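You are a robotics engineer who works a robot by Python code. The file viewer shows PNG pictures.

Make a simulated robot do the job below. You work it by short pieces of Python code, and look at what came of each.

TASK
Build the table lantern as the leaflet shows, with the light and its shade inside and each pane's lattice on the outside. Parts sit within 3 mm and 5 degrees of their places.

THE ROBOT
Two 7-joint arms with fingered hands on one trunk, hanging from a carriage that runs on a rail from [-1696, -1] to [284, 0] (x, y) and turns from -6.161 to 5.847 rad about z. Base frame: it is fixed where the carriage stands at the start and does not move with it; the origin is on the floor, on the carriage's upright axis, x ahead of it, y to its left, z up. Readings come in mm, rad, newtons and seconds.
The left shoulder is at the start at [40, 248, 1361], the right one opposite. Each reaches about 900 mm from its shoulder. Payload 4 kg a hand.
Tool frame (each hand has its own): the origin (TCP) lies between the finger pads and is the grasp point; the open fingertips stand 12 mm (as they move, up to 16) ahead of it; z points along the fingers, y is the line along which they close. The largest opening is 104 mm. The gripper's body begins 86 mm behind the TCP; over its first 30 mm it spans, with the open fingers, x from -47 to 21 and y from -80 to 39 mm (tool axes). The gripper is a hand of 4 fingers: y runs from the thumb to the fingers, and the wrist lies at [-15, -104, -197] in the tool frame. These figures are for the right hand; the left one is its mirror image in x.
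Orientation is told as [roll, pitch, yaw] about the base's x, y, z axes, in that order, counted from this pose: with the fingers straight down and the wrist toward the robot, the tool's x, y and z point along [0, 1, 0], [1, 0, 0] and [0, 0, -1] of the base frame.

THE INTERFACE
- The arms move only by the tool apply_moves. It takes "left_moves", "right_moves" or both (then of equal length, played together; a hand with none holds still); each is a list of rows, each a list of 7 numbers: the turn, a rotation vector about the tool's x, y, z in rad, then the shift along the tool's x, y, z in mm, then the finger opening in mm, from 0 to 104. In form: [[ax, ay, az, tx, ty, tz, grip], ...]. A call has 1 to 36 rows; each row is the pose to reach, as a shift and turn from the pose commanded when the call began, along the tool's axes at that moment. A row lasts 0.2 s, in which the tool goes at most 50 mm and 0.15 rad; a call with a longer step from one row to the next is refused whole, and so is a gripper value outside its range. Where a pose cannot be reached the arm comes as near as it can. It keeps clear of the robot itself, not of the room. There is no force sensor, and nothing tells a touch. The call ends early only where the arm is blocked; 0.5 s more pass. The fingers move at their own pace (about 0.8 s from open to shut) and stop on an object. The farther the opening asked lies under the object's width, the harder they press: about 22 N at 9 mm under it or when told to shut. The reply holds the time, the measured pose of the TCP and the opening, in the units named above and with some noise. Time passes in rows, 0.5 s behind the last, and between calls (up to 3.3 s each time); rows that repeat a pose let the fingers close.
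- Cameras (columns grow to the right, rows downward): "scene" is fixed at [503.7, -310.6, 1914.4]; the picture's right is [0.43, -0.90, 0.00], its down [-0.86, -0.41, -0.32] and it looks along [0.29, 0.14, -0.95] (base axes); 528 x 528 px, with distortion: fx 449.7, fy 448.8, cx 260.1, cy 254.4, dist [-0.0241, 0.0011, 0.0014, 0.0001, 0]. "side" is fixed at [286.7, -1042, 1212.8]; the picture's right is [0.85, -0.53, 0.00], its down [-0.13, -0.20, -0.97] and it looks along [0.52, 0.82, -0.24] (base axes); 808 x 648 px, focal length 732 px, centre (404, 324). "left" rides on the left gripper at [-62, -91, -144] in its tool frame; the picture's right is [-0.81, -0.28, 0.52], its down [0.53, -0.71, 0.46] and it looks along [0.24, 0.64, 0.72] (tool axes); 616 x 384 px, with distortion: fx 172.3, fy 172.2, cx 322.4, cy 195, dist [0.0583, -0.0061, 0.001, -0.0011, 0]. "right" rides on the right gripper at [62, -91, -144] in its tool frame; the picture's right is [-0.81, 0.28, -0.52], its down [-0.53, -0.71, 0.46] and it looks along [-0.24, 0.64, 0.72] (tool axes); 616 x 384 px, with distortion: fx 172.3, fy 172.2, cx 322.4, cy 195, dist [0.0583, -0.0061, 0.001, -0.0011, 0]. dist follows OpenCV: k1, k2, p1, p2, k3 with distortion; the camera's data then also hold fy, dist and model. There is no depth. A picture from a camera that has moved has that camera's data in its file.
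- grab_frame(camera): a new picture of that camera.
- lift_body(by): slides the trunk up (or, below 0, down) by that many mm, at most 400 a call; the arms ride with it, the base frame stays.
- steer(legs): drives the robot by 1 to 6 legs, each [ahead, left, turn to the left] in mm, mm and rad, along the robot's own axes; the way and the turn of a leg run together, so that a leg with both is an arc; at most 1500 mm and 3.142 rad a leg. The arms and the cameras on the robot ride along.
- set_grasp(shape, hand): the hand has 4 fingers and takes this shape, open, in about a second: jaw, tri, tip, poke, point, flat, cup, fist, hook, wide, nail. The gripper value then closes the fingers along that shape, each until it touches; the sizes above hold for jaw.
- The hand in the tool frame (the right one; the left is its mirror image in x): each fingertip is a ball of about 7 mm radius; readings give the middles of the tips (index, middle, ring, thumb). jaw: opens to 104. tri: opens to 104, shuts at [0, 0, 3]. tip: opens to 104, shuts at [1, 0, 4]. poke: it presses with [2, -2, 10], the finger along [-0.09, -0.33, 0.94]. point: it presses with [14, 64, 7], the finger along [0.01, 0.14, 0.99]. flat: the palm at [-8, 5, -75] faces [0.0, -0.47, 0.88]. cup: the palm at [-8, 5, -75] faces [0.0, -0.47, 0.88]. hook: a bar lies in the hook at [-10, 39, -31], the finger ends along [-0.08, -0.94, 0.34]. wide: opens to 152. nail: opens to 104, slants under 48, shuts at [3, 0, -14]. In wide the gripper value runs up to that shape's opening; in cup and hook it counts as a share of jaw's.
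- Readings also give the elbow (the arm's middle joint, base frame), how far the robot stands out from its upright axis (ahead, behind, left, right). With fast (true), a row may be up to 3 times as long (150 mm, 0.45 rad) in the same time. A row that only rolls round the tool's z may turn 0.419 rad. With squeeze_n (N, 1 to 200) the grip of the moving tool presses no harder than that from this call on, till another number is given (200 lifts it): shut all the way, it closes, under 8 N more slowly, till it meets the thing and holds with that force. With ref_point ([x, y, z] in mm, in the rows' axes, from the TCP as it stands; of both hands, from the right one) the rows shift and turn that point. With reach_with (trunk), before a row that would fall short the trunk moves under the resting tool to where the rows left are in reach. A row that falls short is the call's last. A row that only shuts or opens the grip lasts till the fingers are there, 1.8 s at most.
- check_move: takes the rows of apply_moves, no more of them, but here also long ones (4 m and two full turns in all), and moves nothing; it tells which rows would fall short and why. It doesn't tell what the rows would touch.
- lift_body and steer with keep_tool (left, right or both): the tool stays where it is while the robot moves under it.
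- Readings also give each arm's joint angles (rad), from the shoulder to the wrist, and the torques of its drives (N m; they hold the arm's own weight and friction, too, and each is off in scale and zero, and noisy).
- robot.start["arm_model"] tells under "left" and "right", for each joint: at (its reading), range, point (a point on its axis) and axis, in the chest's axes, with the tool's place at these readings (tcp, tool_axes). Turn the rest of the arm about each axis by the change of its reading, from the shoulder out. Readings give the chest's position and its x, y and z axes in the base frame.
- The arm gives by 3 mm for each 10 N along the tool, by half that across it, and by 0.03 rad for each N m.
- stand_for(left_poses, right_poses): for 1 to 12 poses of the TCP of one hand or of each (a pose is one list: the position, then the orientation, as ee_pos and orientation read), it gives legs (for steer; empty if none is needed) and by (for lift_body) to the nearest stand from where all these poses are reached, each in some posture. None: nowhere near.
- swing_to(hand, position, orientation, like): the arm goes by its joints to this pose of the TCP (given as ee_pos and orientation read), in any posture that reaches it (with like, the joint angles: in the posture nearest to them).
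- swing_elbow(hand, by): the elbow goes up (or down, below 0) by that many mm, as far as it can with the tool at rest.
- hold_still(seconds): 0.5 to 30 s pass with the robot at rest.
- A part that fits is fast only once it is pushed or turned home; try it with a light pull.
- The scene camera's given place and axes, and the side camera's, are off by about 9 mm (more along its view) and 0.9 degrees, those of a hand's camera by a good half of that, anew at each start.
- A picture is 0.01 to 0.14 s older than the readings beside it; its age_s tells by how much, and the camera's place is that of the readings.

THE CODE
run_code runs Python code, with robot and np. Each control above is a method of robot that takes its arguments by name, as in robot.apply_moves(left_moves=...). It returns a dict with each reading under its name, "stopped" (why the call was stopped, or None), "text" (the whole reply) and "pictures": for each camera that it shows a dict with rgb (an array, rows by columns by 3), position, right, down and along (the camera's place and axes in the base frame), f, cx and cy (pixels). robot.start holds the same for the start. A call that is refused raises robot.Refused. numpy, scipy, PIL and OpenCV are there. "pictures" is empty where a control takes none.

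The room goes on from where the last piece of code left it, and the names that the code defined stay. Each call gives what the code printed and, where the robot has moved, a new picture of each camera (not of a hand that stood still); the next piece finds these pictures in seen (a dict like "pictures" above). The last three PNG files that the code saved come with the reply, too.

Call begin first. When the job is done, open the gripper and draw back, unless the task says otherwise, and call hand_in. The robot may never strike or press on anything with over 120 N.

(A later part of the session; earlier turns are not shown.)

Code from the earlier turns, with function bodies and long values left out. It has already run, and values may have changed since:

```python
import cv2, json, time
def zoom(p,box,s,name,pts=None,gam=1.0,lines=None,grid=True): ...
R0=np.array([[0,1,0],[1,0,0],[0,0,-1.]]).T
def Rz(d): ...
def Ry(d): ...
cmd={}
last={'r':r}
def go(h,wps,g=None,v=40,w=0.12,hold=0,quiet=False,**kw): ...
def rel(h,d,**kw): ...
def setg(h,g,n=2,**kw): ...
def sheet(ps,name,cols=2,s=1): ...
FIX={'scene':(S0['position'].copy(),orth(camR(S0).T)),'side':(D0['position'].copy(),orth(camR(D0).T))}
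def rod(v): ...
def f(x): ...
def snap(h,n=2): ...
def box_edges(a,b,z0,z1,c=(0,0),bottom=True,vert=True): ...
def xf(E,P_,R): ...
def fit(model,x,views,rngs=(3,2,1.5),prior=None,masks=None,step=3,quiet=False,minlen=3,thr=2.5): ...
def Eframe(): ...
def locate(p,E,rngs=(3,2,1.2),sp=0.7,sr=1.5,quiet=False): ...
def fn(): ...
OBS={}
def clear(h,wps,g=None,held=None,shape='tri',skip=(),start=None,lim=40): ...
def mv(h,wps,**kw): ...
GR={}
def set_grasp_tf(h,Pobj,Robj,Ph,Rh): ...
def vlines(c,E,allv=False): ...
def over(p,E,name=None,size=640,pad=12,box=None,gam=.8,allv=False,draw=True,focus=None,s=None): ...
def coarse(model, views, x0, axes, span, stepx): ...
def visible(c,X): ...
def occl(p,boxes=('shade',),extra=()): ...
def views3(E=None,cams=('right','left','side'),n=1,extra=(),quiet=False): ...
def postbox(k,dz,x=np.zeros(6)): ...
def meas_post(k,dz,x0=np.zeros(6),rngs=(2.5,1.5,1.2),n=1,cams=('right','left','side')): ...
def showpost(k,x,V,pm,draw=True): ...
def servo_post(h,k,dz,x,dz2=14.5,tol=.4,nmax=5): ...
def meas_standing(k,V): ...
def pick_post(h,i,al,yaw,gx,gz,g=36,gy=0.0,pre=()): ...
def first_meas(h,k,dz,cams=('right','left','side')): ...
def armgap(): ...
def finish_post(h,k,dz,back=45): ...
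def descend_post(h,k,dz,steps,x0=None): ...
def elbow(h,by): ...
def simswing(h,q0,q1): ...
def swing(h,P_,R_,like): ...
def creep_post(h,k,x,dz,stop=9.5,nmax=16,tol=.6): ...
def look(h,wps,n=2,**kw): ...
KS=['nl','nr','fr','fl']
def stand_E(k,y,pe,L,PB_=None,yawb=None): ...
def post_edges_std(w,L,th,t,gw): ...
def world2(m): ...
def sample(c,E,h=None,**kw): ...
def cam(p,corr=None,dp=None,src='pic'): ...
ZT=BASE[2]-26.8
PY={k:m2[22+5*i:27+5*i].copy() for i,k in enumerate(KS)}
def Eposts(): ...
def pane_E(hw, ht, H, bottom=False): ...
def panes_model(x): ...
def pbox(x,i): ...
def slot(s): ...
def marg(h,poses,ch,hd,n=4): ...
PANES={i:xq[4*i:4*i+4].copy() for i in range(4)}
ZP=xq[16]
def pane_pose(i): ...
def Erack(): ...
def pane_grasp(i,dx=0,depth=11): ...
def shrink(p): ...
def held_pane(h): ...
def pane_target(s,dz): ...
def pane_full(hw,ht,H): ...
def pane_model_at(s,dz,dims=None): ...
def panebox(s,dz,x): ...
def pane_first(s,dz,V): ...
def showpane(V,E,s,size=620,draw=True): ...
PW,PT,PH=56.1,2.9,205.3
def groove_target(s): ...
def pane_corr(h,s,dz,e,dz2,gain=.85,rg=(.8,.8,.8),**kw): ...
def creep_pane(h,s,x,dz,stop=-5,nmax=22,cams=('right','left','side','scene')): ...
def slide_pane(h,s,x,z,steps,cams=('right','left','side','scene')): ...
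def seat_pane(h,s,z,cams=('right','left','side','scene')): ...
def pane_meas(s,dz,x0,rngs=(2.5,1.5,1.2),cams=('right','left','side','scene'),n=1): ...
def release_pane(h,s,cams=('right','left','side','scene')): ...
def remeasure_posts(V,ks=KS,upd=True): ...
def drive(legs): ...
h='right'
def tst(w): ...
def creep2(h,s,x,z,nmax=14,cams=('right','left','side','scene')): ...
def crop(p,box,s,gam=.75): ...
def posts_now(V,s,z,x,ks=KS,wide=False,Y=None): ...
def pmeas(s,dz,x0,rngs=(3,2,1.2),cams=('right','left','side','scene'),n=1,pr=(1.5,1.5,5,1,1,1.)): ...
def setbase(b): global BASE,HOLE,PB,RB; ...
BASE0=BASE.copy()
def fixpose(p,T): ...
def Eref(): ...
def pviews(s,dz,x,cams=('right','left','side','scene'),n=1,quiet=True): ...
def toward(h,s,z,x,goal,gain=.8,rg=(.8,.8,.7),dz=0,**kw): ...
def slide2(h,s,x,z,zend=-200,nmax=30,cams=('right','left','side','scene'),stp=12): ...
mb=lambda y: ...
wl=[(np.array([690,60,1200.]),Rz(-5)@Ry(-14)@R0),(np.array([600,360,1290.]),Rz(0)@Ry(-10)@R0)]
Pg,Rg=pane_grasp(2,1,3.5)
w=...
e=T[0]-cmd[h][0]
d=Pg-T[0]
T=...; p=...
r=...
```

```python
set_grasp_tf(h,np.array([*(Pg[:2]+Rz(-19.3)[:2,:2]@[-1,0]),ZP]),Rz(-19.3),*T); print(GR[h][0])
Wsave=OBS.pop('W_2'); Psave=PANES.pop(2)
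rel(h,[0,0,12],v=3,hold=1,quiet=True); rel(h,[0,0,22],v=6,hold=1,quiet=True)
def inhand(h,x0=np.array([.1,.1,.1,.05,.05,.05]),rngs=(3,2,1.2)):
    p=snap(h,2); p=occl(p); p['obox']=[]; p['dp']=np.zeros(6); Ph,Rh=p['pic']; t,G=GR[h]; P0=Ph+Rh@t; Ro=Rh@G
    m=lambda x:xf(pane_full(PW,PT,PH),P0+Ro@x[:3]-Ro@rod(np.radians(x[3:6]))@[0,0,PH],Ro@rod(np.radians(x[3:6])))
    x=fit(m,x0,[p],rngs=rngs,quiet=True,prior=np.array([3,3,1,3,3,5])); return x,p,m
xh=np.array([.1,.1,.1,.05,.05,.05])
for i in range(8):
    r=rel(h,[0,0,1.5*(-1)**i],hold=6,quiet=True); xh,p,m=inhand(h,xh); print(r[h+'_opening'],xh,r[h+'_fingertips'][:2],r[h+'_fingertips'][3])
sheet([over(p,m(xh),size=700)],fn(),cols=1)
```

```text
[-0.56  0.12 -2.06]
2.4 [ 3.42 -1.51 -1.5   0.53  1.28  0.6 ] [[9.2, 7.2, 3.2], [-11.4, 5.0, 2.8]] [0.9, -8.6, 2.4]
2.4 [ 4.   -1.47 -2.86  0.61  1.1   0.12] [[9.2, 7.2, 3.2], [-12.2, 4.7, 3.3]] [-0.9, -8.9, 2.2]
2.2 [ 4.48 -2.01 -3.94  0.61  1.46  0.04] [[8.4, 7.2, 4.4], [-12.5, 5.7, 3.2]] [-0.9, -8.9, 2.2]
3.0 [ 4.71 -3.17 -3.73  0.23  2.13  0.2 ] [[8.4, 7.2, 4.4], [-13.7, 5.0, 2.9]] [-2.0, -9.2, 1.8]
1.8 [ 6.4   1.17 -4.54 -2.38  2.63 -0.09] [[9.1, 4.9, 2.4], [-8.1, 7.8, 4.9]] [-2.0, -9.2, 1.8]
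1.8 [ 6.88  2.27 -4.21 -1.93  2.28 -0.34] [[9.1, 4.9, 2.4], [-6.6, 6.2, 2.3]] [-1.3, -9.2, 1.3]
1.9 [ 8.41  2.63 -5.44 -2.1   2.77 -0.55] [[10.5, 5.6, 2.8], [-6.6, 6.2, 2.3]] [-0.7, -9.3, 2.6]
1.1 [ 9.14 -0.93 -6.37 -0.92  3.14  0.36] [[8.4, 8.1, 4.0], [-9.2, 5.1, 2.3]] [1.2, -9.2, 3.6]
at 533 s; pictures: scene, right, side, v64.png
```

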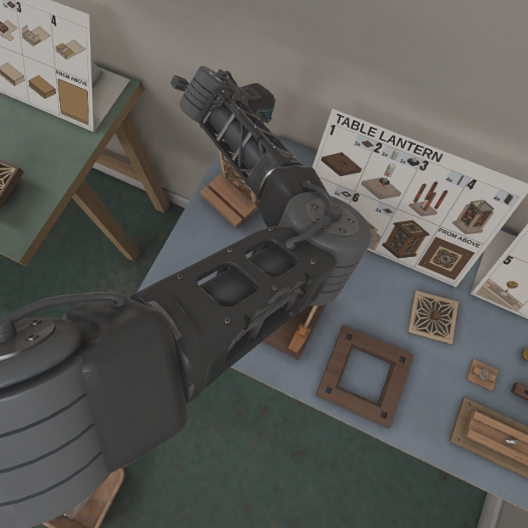

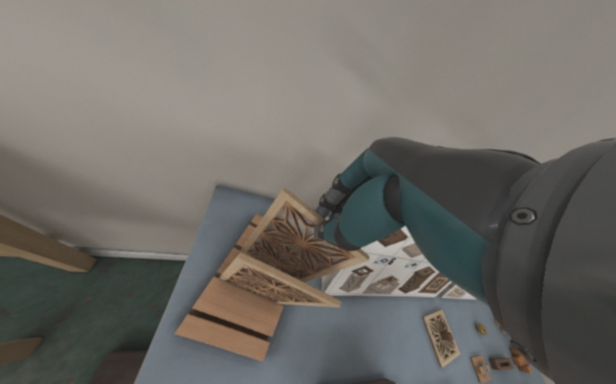

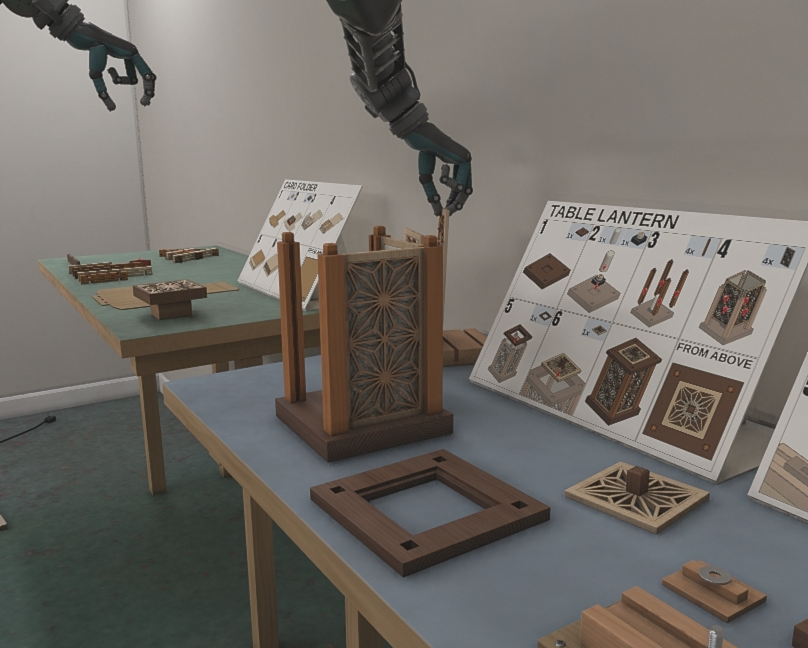

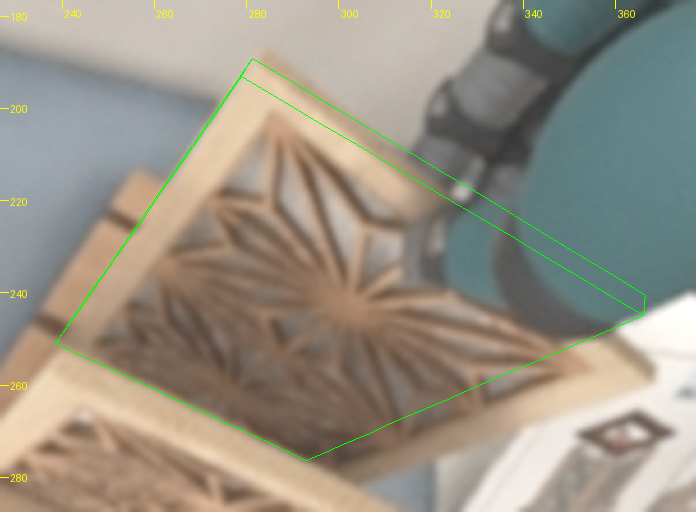

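```python
def inhand2(h,x0=None,cams=('side',)):
    p=snap(h,2); p=occl(p); p['obox']=[]; p['dp']=np.zeros(6); Ph,Rh=p['pic']; t,G=GR[h]; P0=Ph+Rh@t; Ro=Rh@G
    m=lambda x:xf(pane_full(PW,PT,PH),P0+Ro@x[:3]-Ro@rod(np.radians(x[3:6]))@[0,0,PH],Ro@rod(np.radians(x[3:6])))
    if x0 is None:
        x0=coarse(m,[p],np.zeros(6)+.01,(0,4,5),(4,3,14),(1,1,2)); x0=coarse(m,[p],x0,(1,2,3,5),(3,2,2,2),(1,1,1,1))
    x=fit(m,x0,[p],rngs=(3,2,1.2),quiet=True,prior=np.array([2,2,.6,2,2,3])); return x,p,m
xh,p,m=inhand2(h); print(xh)
for i in range(6):
    r=rel(h,[0,0,1.5*(-1)**i],hold=6,quiet=True); xh,p,m=inhand2(h,xh); print(r[h+'_opening'],xh,r[h+'_fingertips'][:2],r[h+'_fingertips'][3])
sheet([over(p,m(xh),size=700)],fn(),cols=1)
```

```text
[-2.99 -0.25  1.13 -1.09  0.23  0.51]
1.1 [-2.27 -0.71  1.26 -0.9   0.66  0.  ] [[8.4, 8.1, 4.0], [-9.2, 5.1, 2.3]] [-0.1, -8.7, 2.1]
1.1 [-2.04 -0.84  1.34 -0.73  0.18  0.25] [[8.4, 8.1, 4.0], [-8.9, 6.0, 2.6]] [-0.2, -7.5, 2.4]
0.6 [-4.17 -0.63  1.91 -0.19  0.09 -0.49] [[8.2, 6.5, 4.0], [-7.8, 5.6, 3.1]] [-1.2, -8.7, 1.4]
0.6 [-5.26 -0.67  2.58 -0.03 -0.04 -0.43] [[8.2, 6.5, 4.0], [-7.8, 5.6, 3.1]] [-1.2, -8.7, 1.4]
0.6 [-5.76 -0.59  3.27 -0.09 -0.38 -0.5 ] [[8.2, 6.5, 4.0], [-7.8, 5.6, 3.1]] [-1.2, -8.7, 1.4]
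0.7 [-1.79 -0.01  2.24 -0.2   0.39  0.8 ] [[9.0, 5.5, 4.3], [-7.8, 5.6, 3.1]] [-1.1, -8.9, 2.8]
at 542 s; pictures: scene, side, v65.png
```

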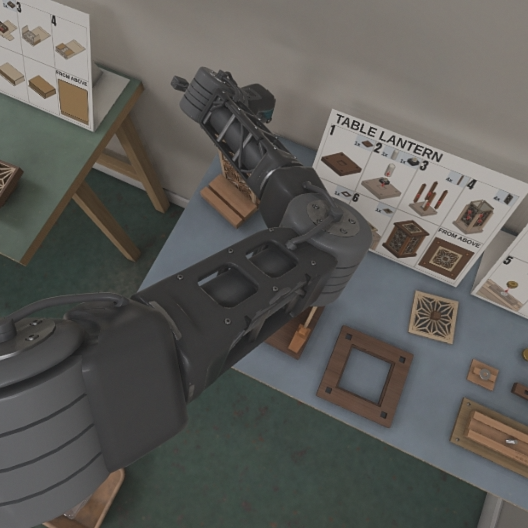

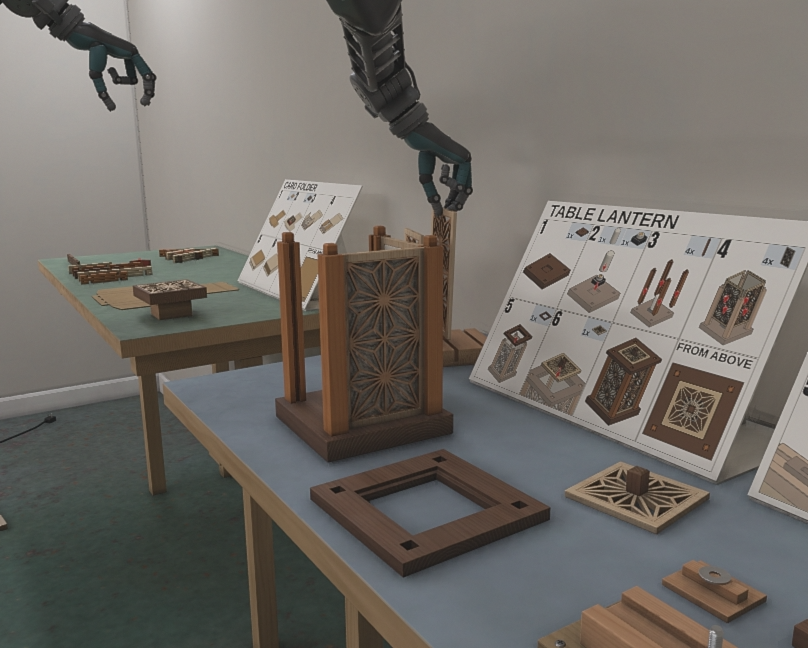

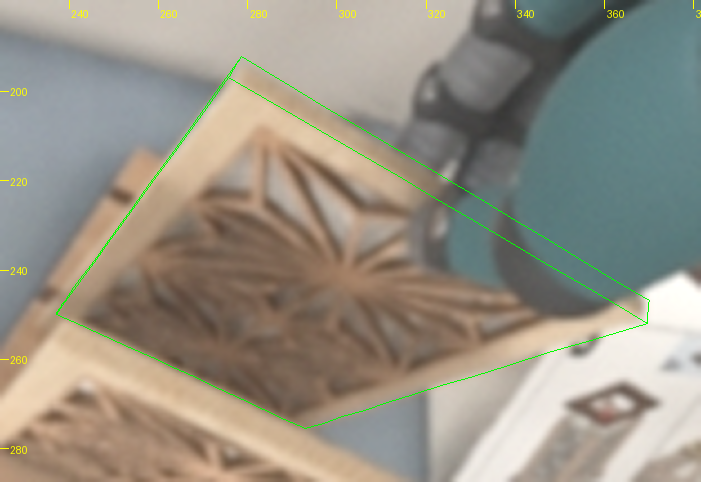

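```python
for sq_ in(9,):
    for i in range(8):
        r=rel(h,[0,0,1.5*(-1)**i],hold=6,quiet=True,squeeze_n=sq_); xh,p,m=inhand2(h,xh); print(sq_,r[h+'_opening'],xh,r[h+'_fingertips'][:2],r[h+'_fingertips'][3])
sheet([over(p,m(xh),size=700)],fn(),cols=1)
```

```text
9 2.6 [-1.03 -1.85  0.71  0.05  0.54  1.07] [[8.0, 6.5, 4.4], [-9.5, 6.5, 3.1]] [-1.9, -10.5, 3.2]
9 1.7 [ 0.6  -1.63 -1.01 -0.03  0.63  1.64] [[8.9, 6.9, 4.1], [-9.4, 6.5, 2.5]] [-1.9, -10.5, 3.2]
9 3.3 [ 2.79 -1.17 -2.8   0.71  1.38  0.98] [[9.7, 7.3, 2.8], [-9.4, 6.5, 2.5]] [-1.0, -9.7, 2.5]
9 3.3 [ 4.06 -1.18 -4.68  0.68  1.8   1.01] [[9.7, 7.3, 2.8], [-9.4, 6.5, 2.5]] [-1.0, -9.7, 2.5]
9 4.1 [ 4.29 -1.57 -4.26  0.1   2.07 -0.76] [[8.8, 6.8, 2.9], [-9.4, 6.5, 2.5]] [-1.0, -9.7, 2.5]
9 3.3 [ 4.24 -1.77 -4.61  0.4   1.71  0.06] [[8.8, 6.8, 2.9], [-9.4, 6.5, 2.5]] [-1.0, -9.7, 2.5]
9 3.1 [ 4.6  -1.99 -4.91  0.65  2.26  0.52] [[7.9, 7.2, 4.2], [-9.4, 6.5, 2.5]] [-1.0, -9.7, 2.5]
9 2.4 [ 5.29 -1.2  -5.78 -1.17  2.26 -0.23] [[7.9, 7.2, 4.2], [-8.9, 6.0, 4.0]] [-1.0, -9.7, 2.5]
at 555 s; pictures: scene, side, v66.png
```

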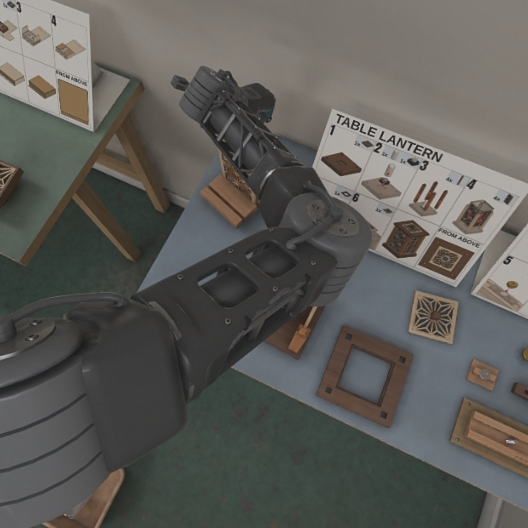

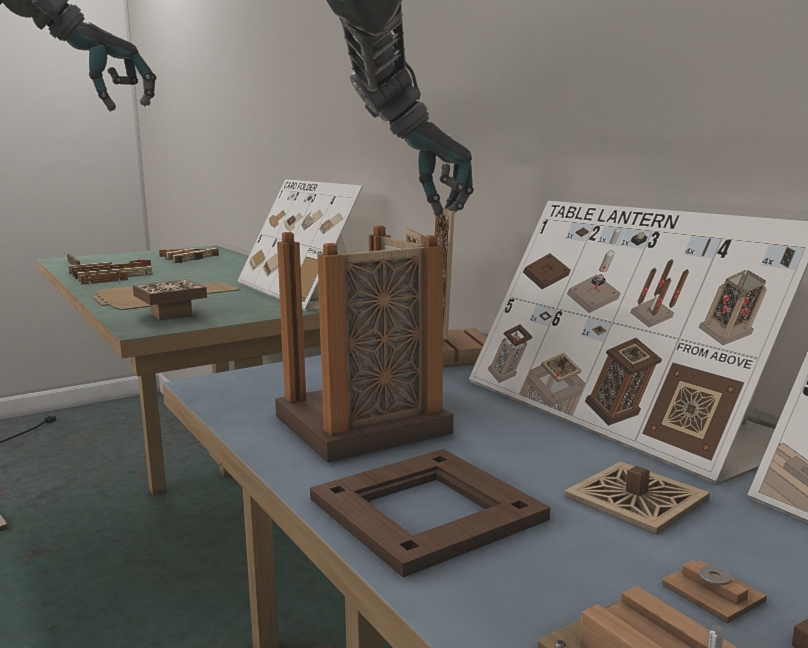

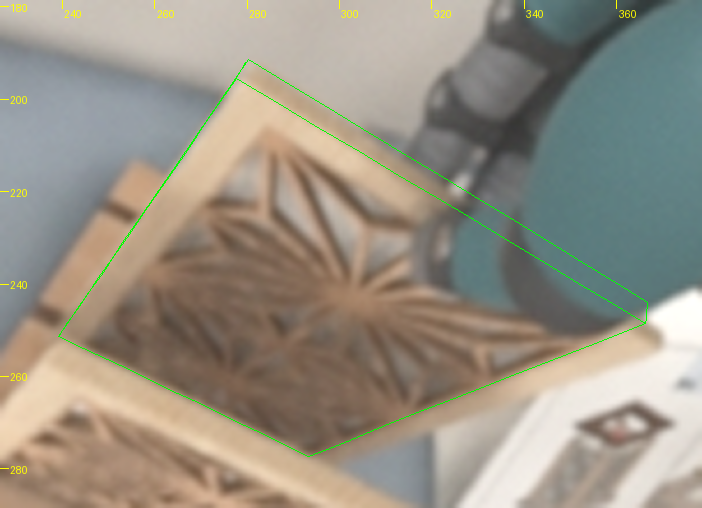

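```python
def gray(p): return cv2.cvtColor((p['rgbf'] if 'rgbf' in p else p['rgb']).astype(np.float32),cv2.COLOR_RGB2GRAY)
def trk(g0,g1,pts):
    a=np.clip(g0*1.5,0,255).astype(np.uint8); b=np.clip(g1*1.5,0,255).astype(np.uint8)
    q,st,_=cv2.calcOpticalFlowPyrLK(a,b,np.float32(pts).reshape(-1,1,2),None,winSize=(13,13),maxLevel=1); return (q.reshape(-1,2)-pts)
pts=np.float32([[287,214],[262,238],[335,256],[300,268]])
g0=gray(snap(h,2)); print(g0.max())
for mode in('still','rows'):
    for i in range(7):
        if mode=='still': r=robot.hold_still(seconds=1.5); last['r']=r
        else: r=rel(h,[0,0,1.5*(-1)**i],hold=4,quiet=True)
        print(mode,r[h+'_opening'],trk(g0,gray(snap(h,2)),pts).round(1).ravel())
```

```text
183.6775
still 1.5 [-0.6  0.5 -0.2 -1.  -1.3 -1.5 -9.6 -0.4]
still 1.5 [-0.7  0.4 -0.2 -1.2 -1.1 -1.5 -9.2 -0.4]
still 1.5 [ -0.1   0.    1.1  -1.1  -1.7  -0.4 -19.4  -1.9]
still 1.5 [-0.2 -0.3  0.4 -1.4 -1.3 -0.4 -3.1 -1.6]
still 1.5 [ -0.    0.1   1.3  -0.8  -1.7  -0.4 -21.4  -3.1]
still 1.5 [-0.2 -0.3  0.5 -1.3 -1.3 -0.4 -7.8  0.1]
still 1.5 [-0.4 -0.8 -0.1 -1.7 -0.9 -0.4 -1.1 -1.9]
rows 1.5 [-0.2 -0.3  0.5 -1.4 -1.4 -0.4 -7.4  0. ]
rows 2.1 [ 0.4 -0.7  1.5 -2.  -0.3  0.2 -0.3 -1.5]
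rows 2.1 [ 0.5 -0.4  1.7 -1.7 -0.6  0.1 -8.   1.1]
rows 2.1 [ 0.2 -0.1  0.9 -1.6 -0.5 -0.4 -0.8 -2.3]
rows 2.1 [ 0.1 -0.2  0.8 -1.5 -0.5 -0.4 -6.8  0.2]
rows 2.0 [ 0.3  0.1  1.1 -1.6 -0.5 -0.4 -8.7  0.7]
rows 1.3 [ 0.5  0.1  1.9 -0.6  0.6  0.3  1.1 -0.3]
at 573 s; pictures: scene, side
```

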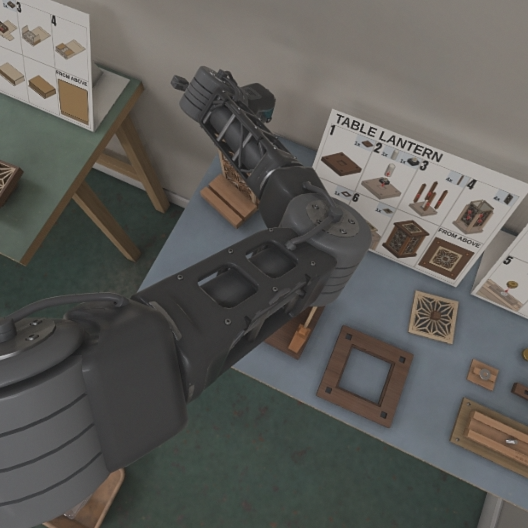

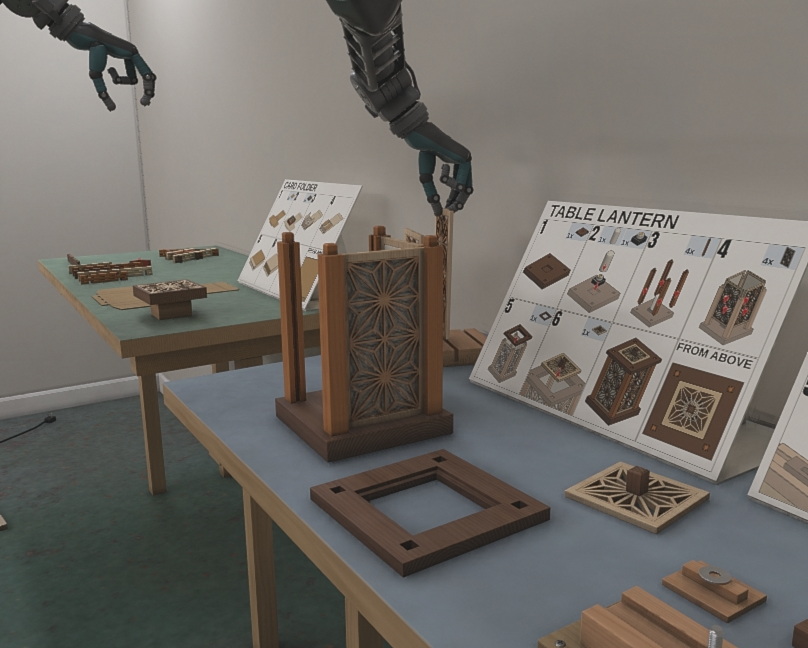

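```python
print(OBS['rackfoot']); print(cmd[h][0],T[0])
Rr=Rz(-19.3); Pb0=np.array([*Psave[:2],ZP-PH])
mr=lambda x:xf(pane_full(PW,PT,PH),Pb0+Rr@x[:3],Rr@rod(np.radians(x[3:6])))
def rackviews(cams=('right','side','scene')):
    V=[]
    for c in cams:
        p=shrink(occl(snap(c,2)))
        if c not in FIX:
            keep=p['obox']; p['obox']=keep+[(Pb0+[0,0,140],Rr,np.array([6,58,110]))]; locate(p,Erack()+Eframe(),quiet=False); p['obox']=keep
        V.append(p)
    return V
V=rackviews()
def tox(y): return np.array([y[0],y[1],y[5],np.degrees((y[1]-y[4])/200),-np.degrees((y[0]-y[3])/200),y[2]])
y=coarse(lambda y:mr(tox(y)),V,[0,0,0,0,0,37.],(0,2,3),(8,12,3),(2,2,1.5))
y=coarse(lambda y:mr(tox(y)),V,y,(1,4,5),(6,3,3),(1.5,1.5,1.5))
x=fit(mr,tox(y)+.01,V,rngs=(3,2,1.2))
sheet([over(p,mr(x),size=620) for p in V],fn(),cols=3)
```

```text
(array([965., -52., 875.]), array([[ 0.95,  0.32,  0.  ],
       [-0.32,  0.95, -0.  ],
       [-0.  ,  0.  ,  1.  ]]), array([95., 62., 14.]))
[ 986.31  -61.47 1107.17] [ 984.71  -61.94 1071.28]
true-cmd [-0.03 -0.04  0.94] [-2.22 -3.48  0.65] meas-cmd [ 1.22 -0.75  1.53] n 97 med 0.51
fit [-4.07  3.74 38.94  1.54  0.97 -2.39] sd [0.13 0.28 0.25 0.1  0.05 0.11] n [78, 86, 0] med 0.33
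at 573 s; pictures: v67.png
```

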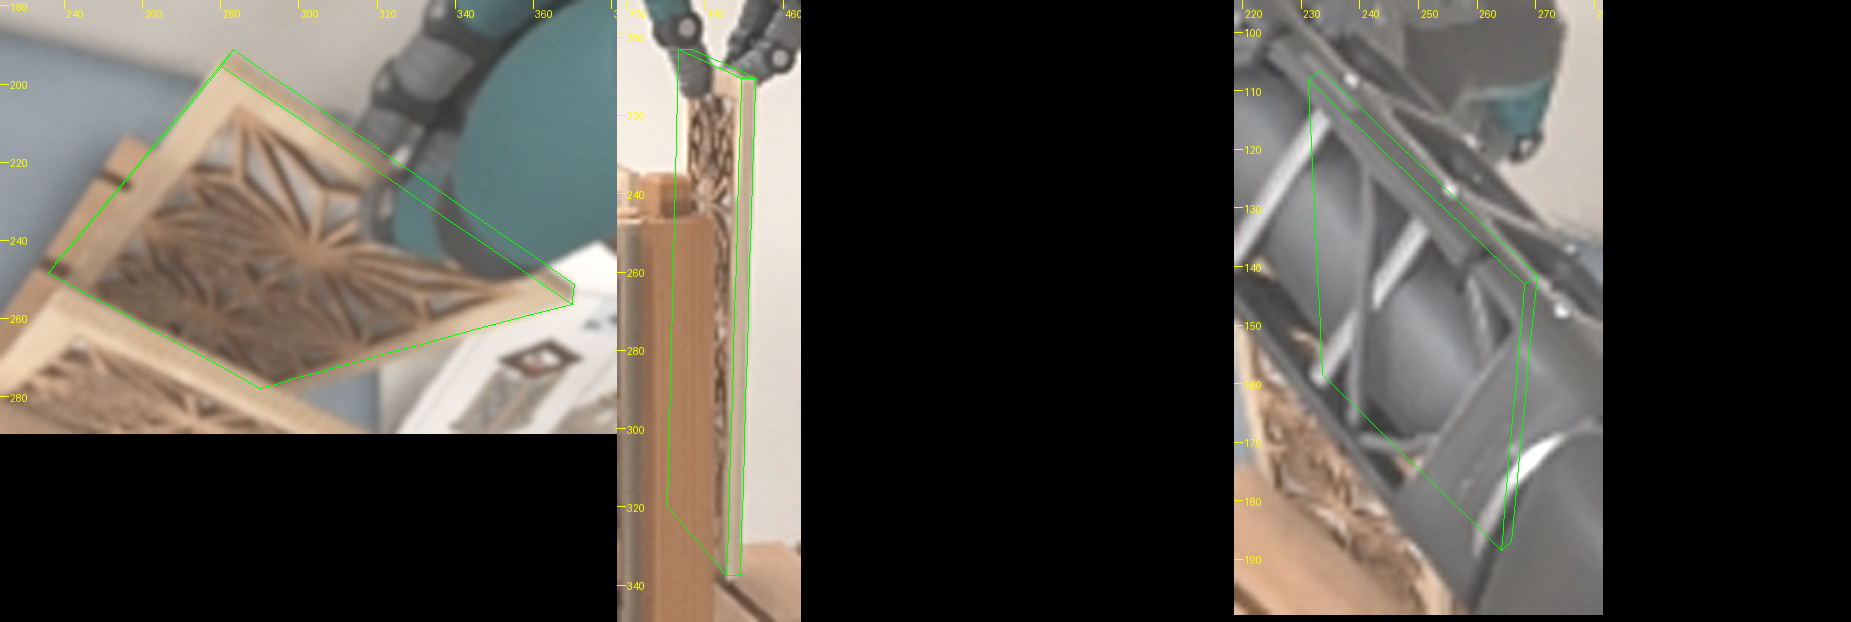

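```python
mk=lambda y:xf(box_edges(y[3],y[4],ZT-y[2],0),np.array([y[0],y[1],y[2]]),Rz(-19.3))
pl=occl(snap('left',2)); pl['dp']=np.zeros(6)
VV=V+[pl]
y0=np.array([961,-54.5,887,100,60.])
sheet([over(p,mk(y0),size=470) for p in VV],fn(),cols=4)
```

```text
at 573 s; pictures: v68.png
```

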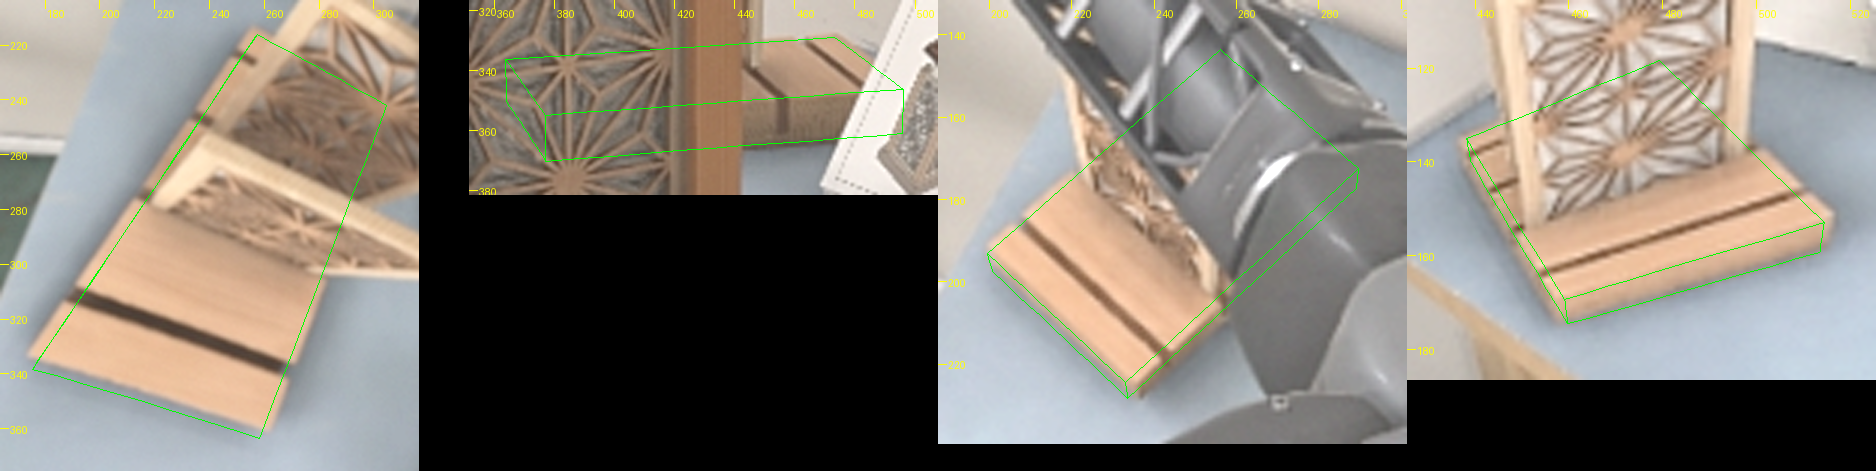

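```python
for p in VV: p['obox']=p['obox']+[(Pb0+[0,0,140],Rr,np.array([8,58,110]))]
y=fit(mk,[963,-55,888,99,63.],VV,rngs=(4,3,2,1.5))
sheet([over(p,mk(y),size=470) for p in VV],fn(),cols=4)
```

```text
fit [965.73 -55.29 886.76 101.24  65.36] sd [0.14 0.08 0.14 0.15 0.07] n [92, 46, 37, 73] med 0.23
at 573 s; pictures: v69.png
```

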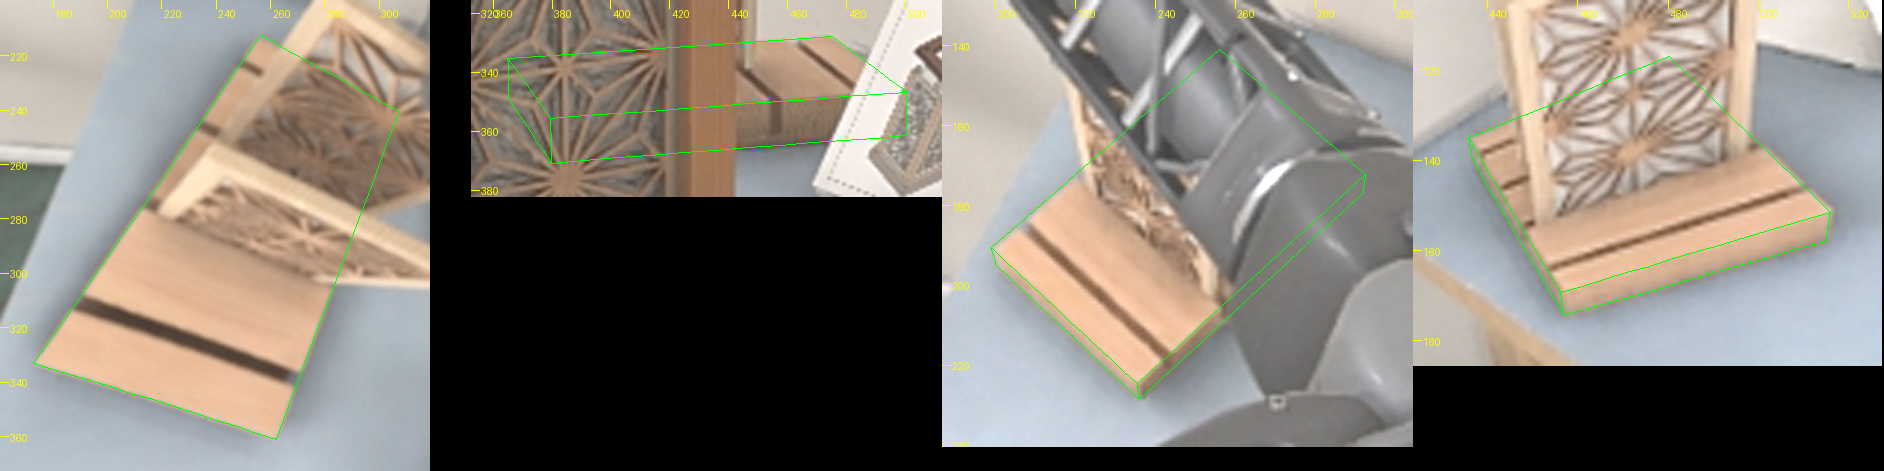

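```python
rel(h,Rr@[20,0,-12],v=4,hold=1,quiet=True); rel(h,[0,0,-7],v=1.5,hold=2)
pa=snap('side',2)
r=setg(h,8,n=3); rel(h,[0,0,-3],v=2,hold=1); pb=snap('side',2)
r=setg(h,0,n=5,squeeze_n=15); print(r[h+'_fingertips']); pc=snap('side',2)
rel(h,[0,0,6],v=2,hold=2); pd=snap('side',2)
def steady(n=8):
    p0=snap(h,2); g0=gray(p0); s0=gray(snap('side',2))
    for i in range(n):
        r=rel(h,[0,0,1.5*(-1)**i],hold=4,quiet=True)
        print(r[h+'_opening'],trk(g0,gray(snap(h,2)),pts[:3]).round(1).ravel(),np.array(r[h+'_fingertips'])[[0,1,3]].ravel())
steady()
sheet([zoom(p,(425,190,490,360),5,None) for p in(pa,pb,pc,pd)],fn(),cols=4)
```

```text
right at [1005.19  -68.08 1088.17] err [ 0.11 -1.02  5.03] [-0.17 -0.31  0.05] open 1.3 q [ 0.61  0.82 -0.95  1.25  0.34 -1.11  1.51]
right at [1005.19  -68.08 1088.17] err [-0.89 -1.72  2.83] [-0.22 -0.11  0.16] open 8.2 q [ 0.61  0.82 -0.95  1.25  0.34 -1.11  1.51]
right at [1005.19  -68.08 1085.17] err [-0.69 -1.52  2.93] [-0.24  0.02  0.16] open 8.3 q [ 0.61  0.82 -0.95  1.24  0.34 -1.1   1.51]
right at [1005.19  -68.08 1085.17] err [-0.39 -1.32  2.73] [-0.22 -0.11  0.16] open 0.0 q [ 0.61  0.81 -0.95  1.24  0.34 -1.1   1.51]
[[10.1, 5.6, 3.7], [-10.7, 7.7, 3.6], [-25.4, -5.4, -63.8], [0.2, -8.9, 3.2]]
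right at [1005.19  -68.08 1091.17] err [-0.49 -2.82  1.93] [-0.18  0.    0.16] open 0.0 q [ 0.62  0.84 -0.98  1.26  0.36 -1.11  1.52]
0.0 [ 0.   0.8 -0.   0.5 -0.1 -0.4] [  6.8   6.7   3.4 -10.7   7.7   3.6  -1.4  -9.3   2.8]
0.0 [ 0.1  1.   0.   0.6 -0.2 -0.4] [  6.8   6.7   3.4 -10.7   7.7   3.6  -1.4  -9.3   2.8]
0.0 [-0.3  2.1 -0.3  1.8 -0.1 -1.1] [  8.8   7.6   3.6 -10.7   7.7   3.6  -1.4  -9.3   2.8]
0.0 [-0.6  2.6 -1.1  2.4 -0.4 -1.6] [  8.2   5.9   3.5 -10.7   7.7   3.6  -1.4  -9.3   2.8]
0.0 [-0.6  2.2 -1.2  1.5 -0.6 -1.6] [  8.2   5.9   3.5 -10.7   7.7   3.6  -1.4  -9.3   2.8]
0.0 [-0.8  1.7 -1.3  1.3 -0.4 -1.5] [  8.2   5.9   3.5 -10.7   7.7   3.6  -1.4  -9.3   2.8]
0.0 [-0.5  2.5 -1.   1.7 -0.7 -1.6] [  8.2   5.9   3.5 -10.7   7.7   3.6  -1.4  -9.3   2.8]
0.0 [-0.3  2.3 -0.7  1.5 -0.5 -1.4] [  7.1   6.1   4.2 -10.7   7.7   3.6  -1.4  -9.3   2.8]
at 590 s; pictures: scene, right, side, v70.png
```

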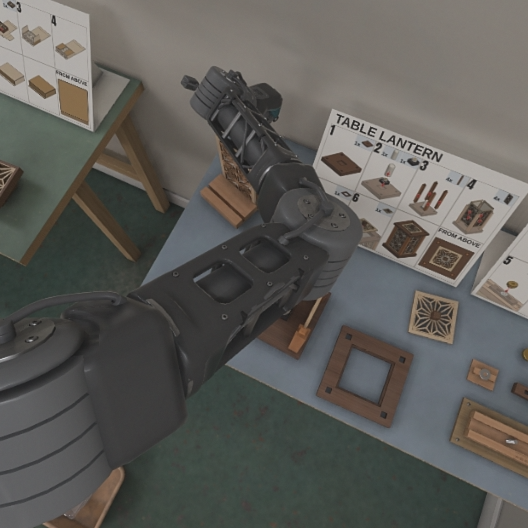

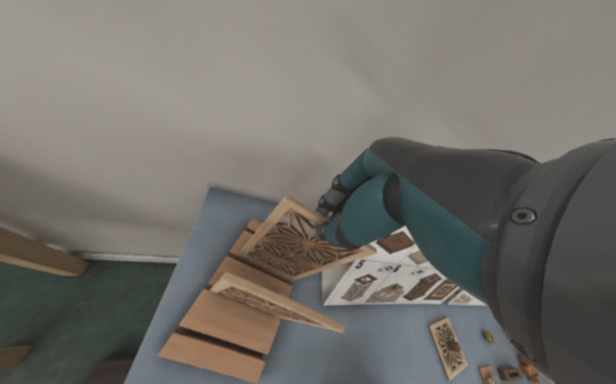

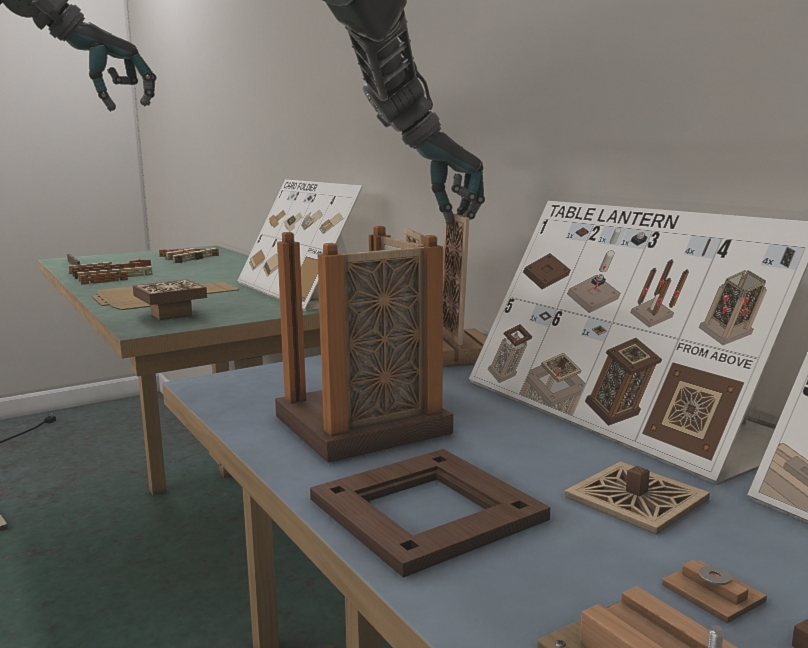

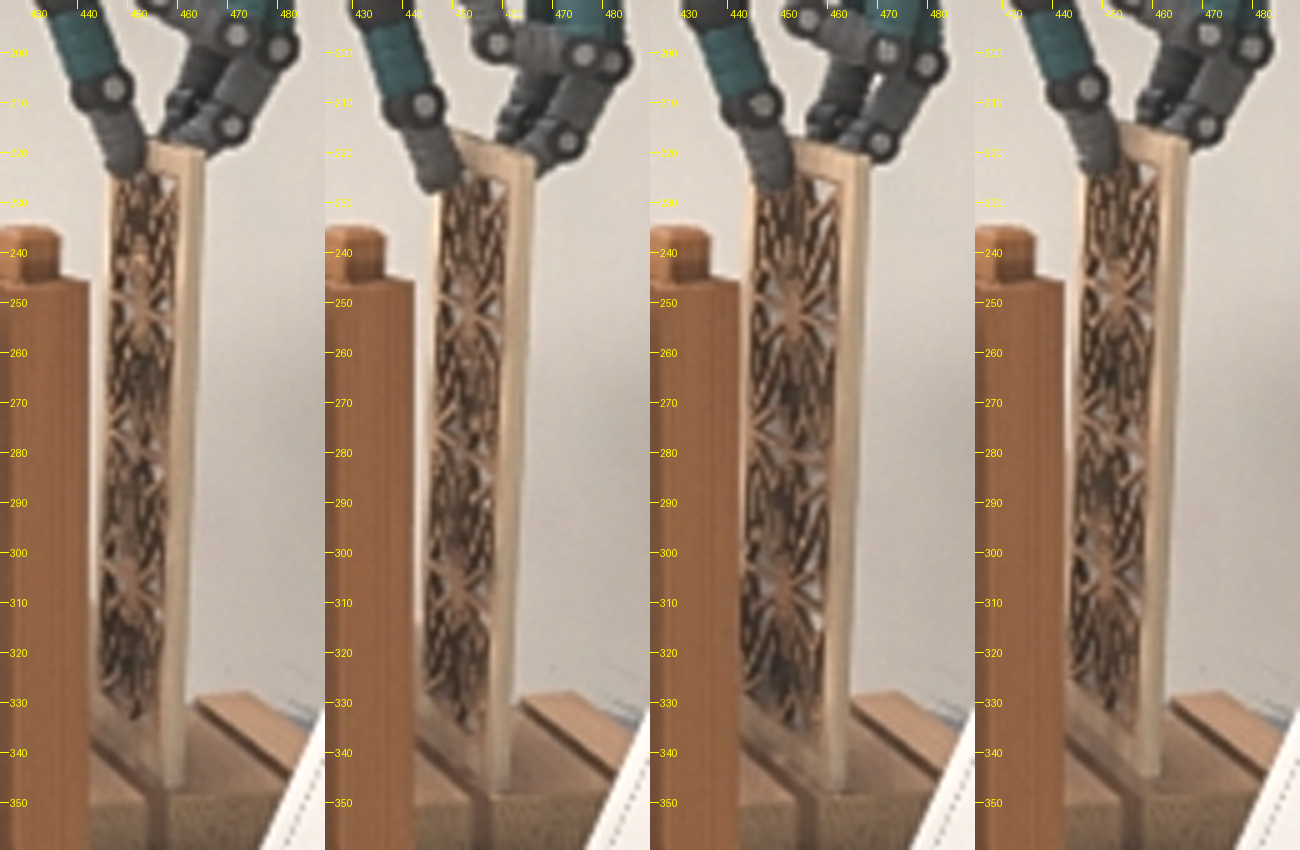

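```python
for sq_ in(6,10):
    rel(h,[0,0,0],hold=8,quiet=True,squeeze_n=sq_); print('squeeze',sq_); steady(8)
```

```text
squeeze 6
0.0 [-0.1 -0.4 -0.1 -0.6  0.   0.3] [ 8.2  6.4  4.6 -7.8  7.4  3.8  0.6 -9.2  3. ]
0.0 [-0.  -0.8  0.1 -0.8  0.   0.5] [ 8.2  6.4  4.6 -7.8  7.4  3.8  0.6 -9.2  3. ]
0.0 [ 0.2  0.6  0.7 -0.5 -0.4  0.3] [ 8.2  6.4  4.6 -7.8  7.4  3.8  0.6 -9.2  3. ]
0.0 [-0.  -0.7 -0.1 -0.6  0.1  0.5] [ 8.2  6.4  4.6 -7.8  7.4  3.8  0.6 -9.2  3. ]
0.7 [ 0.2 -2.4 -0.3 -2.8 -0.6  0.7] [ 8.2  6.4  4.6 -7.8  7.4  3.8  0.2 -9.5  2.8]
0.7 [ 0.3 -1.8  0.2 -2.9 -0.8  0.6] [ 8.2  6.4  4.6 -7.8  7.4  3.8  0.2 -9.5  2.8]
0.7 [ 0.3 -2.1  0.1 -3.  -0.7  0.6] [ 8.2  6.4  4.6 -7.8  7.4  3.8  0.2 -9.5  2.8]
0.9 [ 0.5 -2.7  1.  -1.4  0.1  2.7] [ 9.9  7.8  4.2 -8.9  7.5  3.5  1.1 -8.2  2.8]
squeeze 10
0.6 [ 0.   0.1  0.1  0.  -0.1 -0. ] [ 8.5  7.5  3.9 -8.9  7.5  3.5 -1.  -8.9  3.2]
0.6 [-0.  -0.8 -0.3 -0.4  0.3  0.1] [ 8.5  7.5  3.9 -8.9  7.5  3.5 -1.  -8.9  3.2]
0.3 [-0.4  0.3 -0.   0.5  0.6 -0.3] [ 8.5  7.5  3.9 -8.9  7.5  3.5 -1.  -8.9  3.2]
0.3 [-0.8  2.6  0.3  1.5  0.  -1.6] [ 8.5  7.5  3.9 -7.7  6.8  3.3 -1.  -8.9  3.2]
0.0 [-0.9  2.  -1.2  1.6 -0.4 -2. ] [ 8.5  7.5  3.9 -7.7  7.8  3.8 -1.  -8.9  3.2]
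0.0 [-1.   1.6 -1.4  1.4 -0.1 -1.9] [ 8.5  7.5  3.9 -7.7  7.8  3.8 -1.  -8.9  3.2]
1.0 [-0.7  0.9 -1.2  0.2 -0.8 -1.5] [ 7.8  6.7  4.  -8.1  6.8  4.  -1.  -8.9  3.2]
1.0 [-0.5  0.  -1.   0.  -0.3 -0.8] [ 7.8  6.7  4.  -8.1  6.8  4.   0.4 -8.8  2.8]
at 612 s; pictures: scene, side
```

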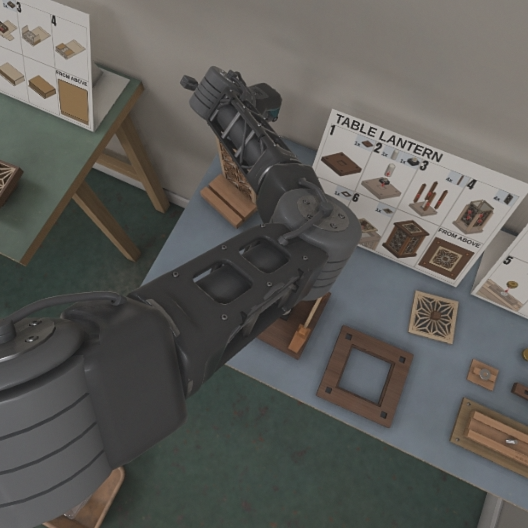

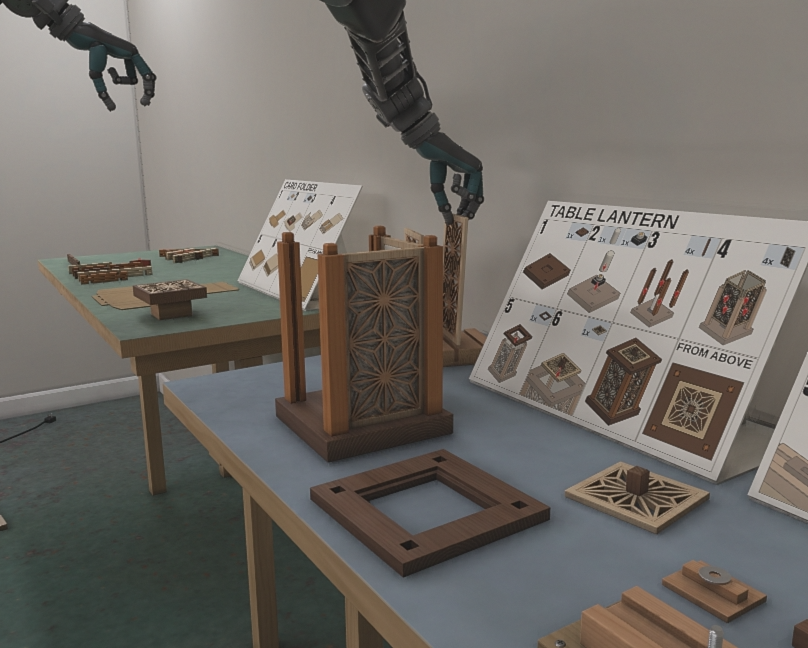

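```python
rel(h,[0,0,-6],v=1.5,hold=2)
r=setg(h,9,n=3); rel(h,[0,0,-8],v=2,hold=1); pb=snap('side',2)
r=setg(h,0,n=7,squeeze_n=8); print(r[h+'_fingertips']); pc=snap('side',2)
rel(h,[0,0,6],v=2,hold=2); pd=snap('side',2)
pts=np.float32([[285,208],[262,236],[338,255],[300,268]])
steady(10)
sheet([zoom(p,(425,190,490,360),5,None) for p in(pb,pc,pd)]+[zoom(snap(h,2),(225,175,385,300),5,None,pts=pts)],fn(),cols=4)
```

```text
right at [1005.19  -68.08 1085.17] err [ 1.11 -1.72  2.93] [-0.22 -0.11  0.16] open 0.2 q [ 0.61  0.82 -0.97  1.24  0.35 -1.1   1.52]
right at [1005.19  -68.08 1085.17] err [ 0.91 -1.92  2.63] [-0.27 -0.09  0.16] open 8.3 q [ 0.61  0.82 -0.97  1.24  0.35 -1.1   1.52]
right at [1005.19  -68.08 1077.17] err [-0.69  0.28  0.43] [-0.18  0.    0.16] open 8.3 q [ 0.61  0.81 -0.97  1.22  0.34 -1.08  1.52]
right at [1005.19  -68.08 1077.17] err [-0.49 -0.22  0.63] [-0.18  0.    0.16] open 1.0 q [ 0.61  0.81 -0.97  1.22  0.34 -1.08  1.52]
[[8.7, 7.7, 4.9], [-8.8, 8.2, 4.7], [-25.7, -5.2, -65.5], [0.1, -7.0, 2.2]]
right at [1005.19  -68.08 1083.17] err [-0.89 -1.52  3.43] [-0.27 -0.09  0.16] open 1.0 q [ 0.61  0.82 -0.97  1.24  0.34 -1.1   1.52]
1.0 [-46.9  40.1  -0.2  -0.1   0.2   0.2] [ 8.7  7.7  4.9 -8.8  8.2  4.7  0.1 -7.   2.2]
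1.0 [-0.7  0.5 -0.1 -0.1  0.1  0.1] [ 8.7  7.7  4.9 -8.8  8.2  4.7  0.1 -7.   2.2]
1.8 [-73.7  51.1  -2.9  -0.9  -1.   -1.3] [ 9.1  7.3  3.7 -8.8  8.2  4.7 -0.1 -9.   2.9]
1.8 [-1.3  1.4 -2.6 -0.9 -1.2 -1.5] [ 9.1  7.3  3.7 -8.8  8.2  4.7 -0.1 -9.   2.9]
2.6 [-94.   48.9  -1.8  -1.5  -0.6  -0.4] [ 9.2  7.5  4.2 -8.8  8.2  4.7 -0.1 -9.   2.9]
2.6 [-93.4  53.2  -1.7  -1.6  -0.5  -0.3] [ 9.2  7.5  4.2 -8.8  8.2  4.7 -0.1 -9.   2.9]
2.6 [-74.   47.7  -1.6  -1.2  -0.7  -0.5] [ 9.2  7.5  4.2 -8.8  8.2  4.7 -0.1 -9.   2.9]
2.6 [-1.5  1.4 -1.4 -1.4 -0.8 -0.5] [ 9.2  7.5  4.2 -8.8  8.2  4.7 -0.1 -9.   2.9]
2.6 [-94.2  54.6  -2.   -1.3  -0.5  -0.3] [ 9.2  7.5  4.2 -8.8  8.2  4.7 -0.1 -9.   2.9]
2.6 [-91.5  43.5  -1.8  -1.7  -0.4  -0.2] [ 9.2  7.5  4.2 -8.8  8.2  4.7 -0.1 -9.   2.9]
at 629 s; pictures: scene, right, side
```

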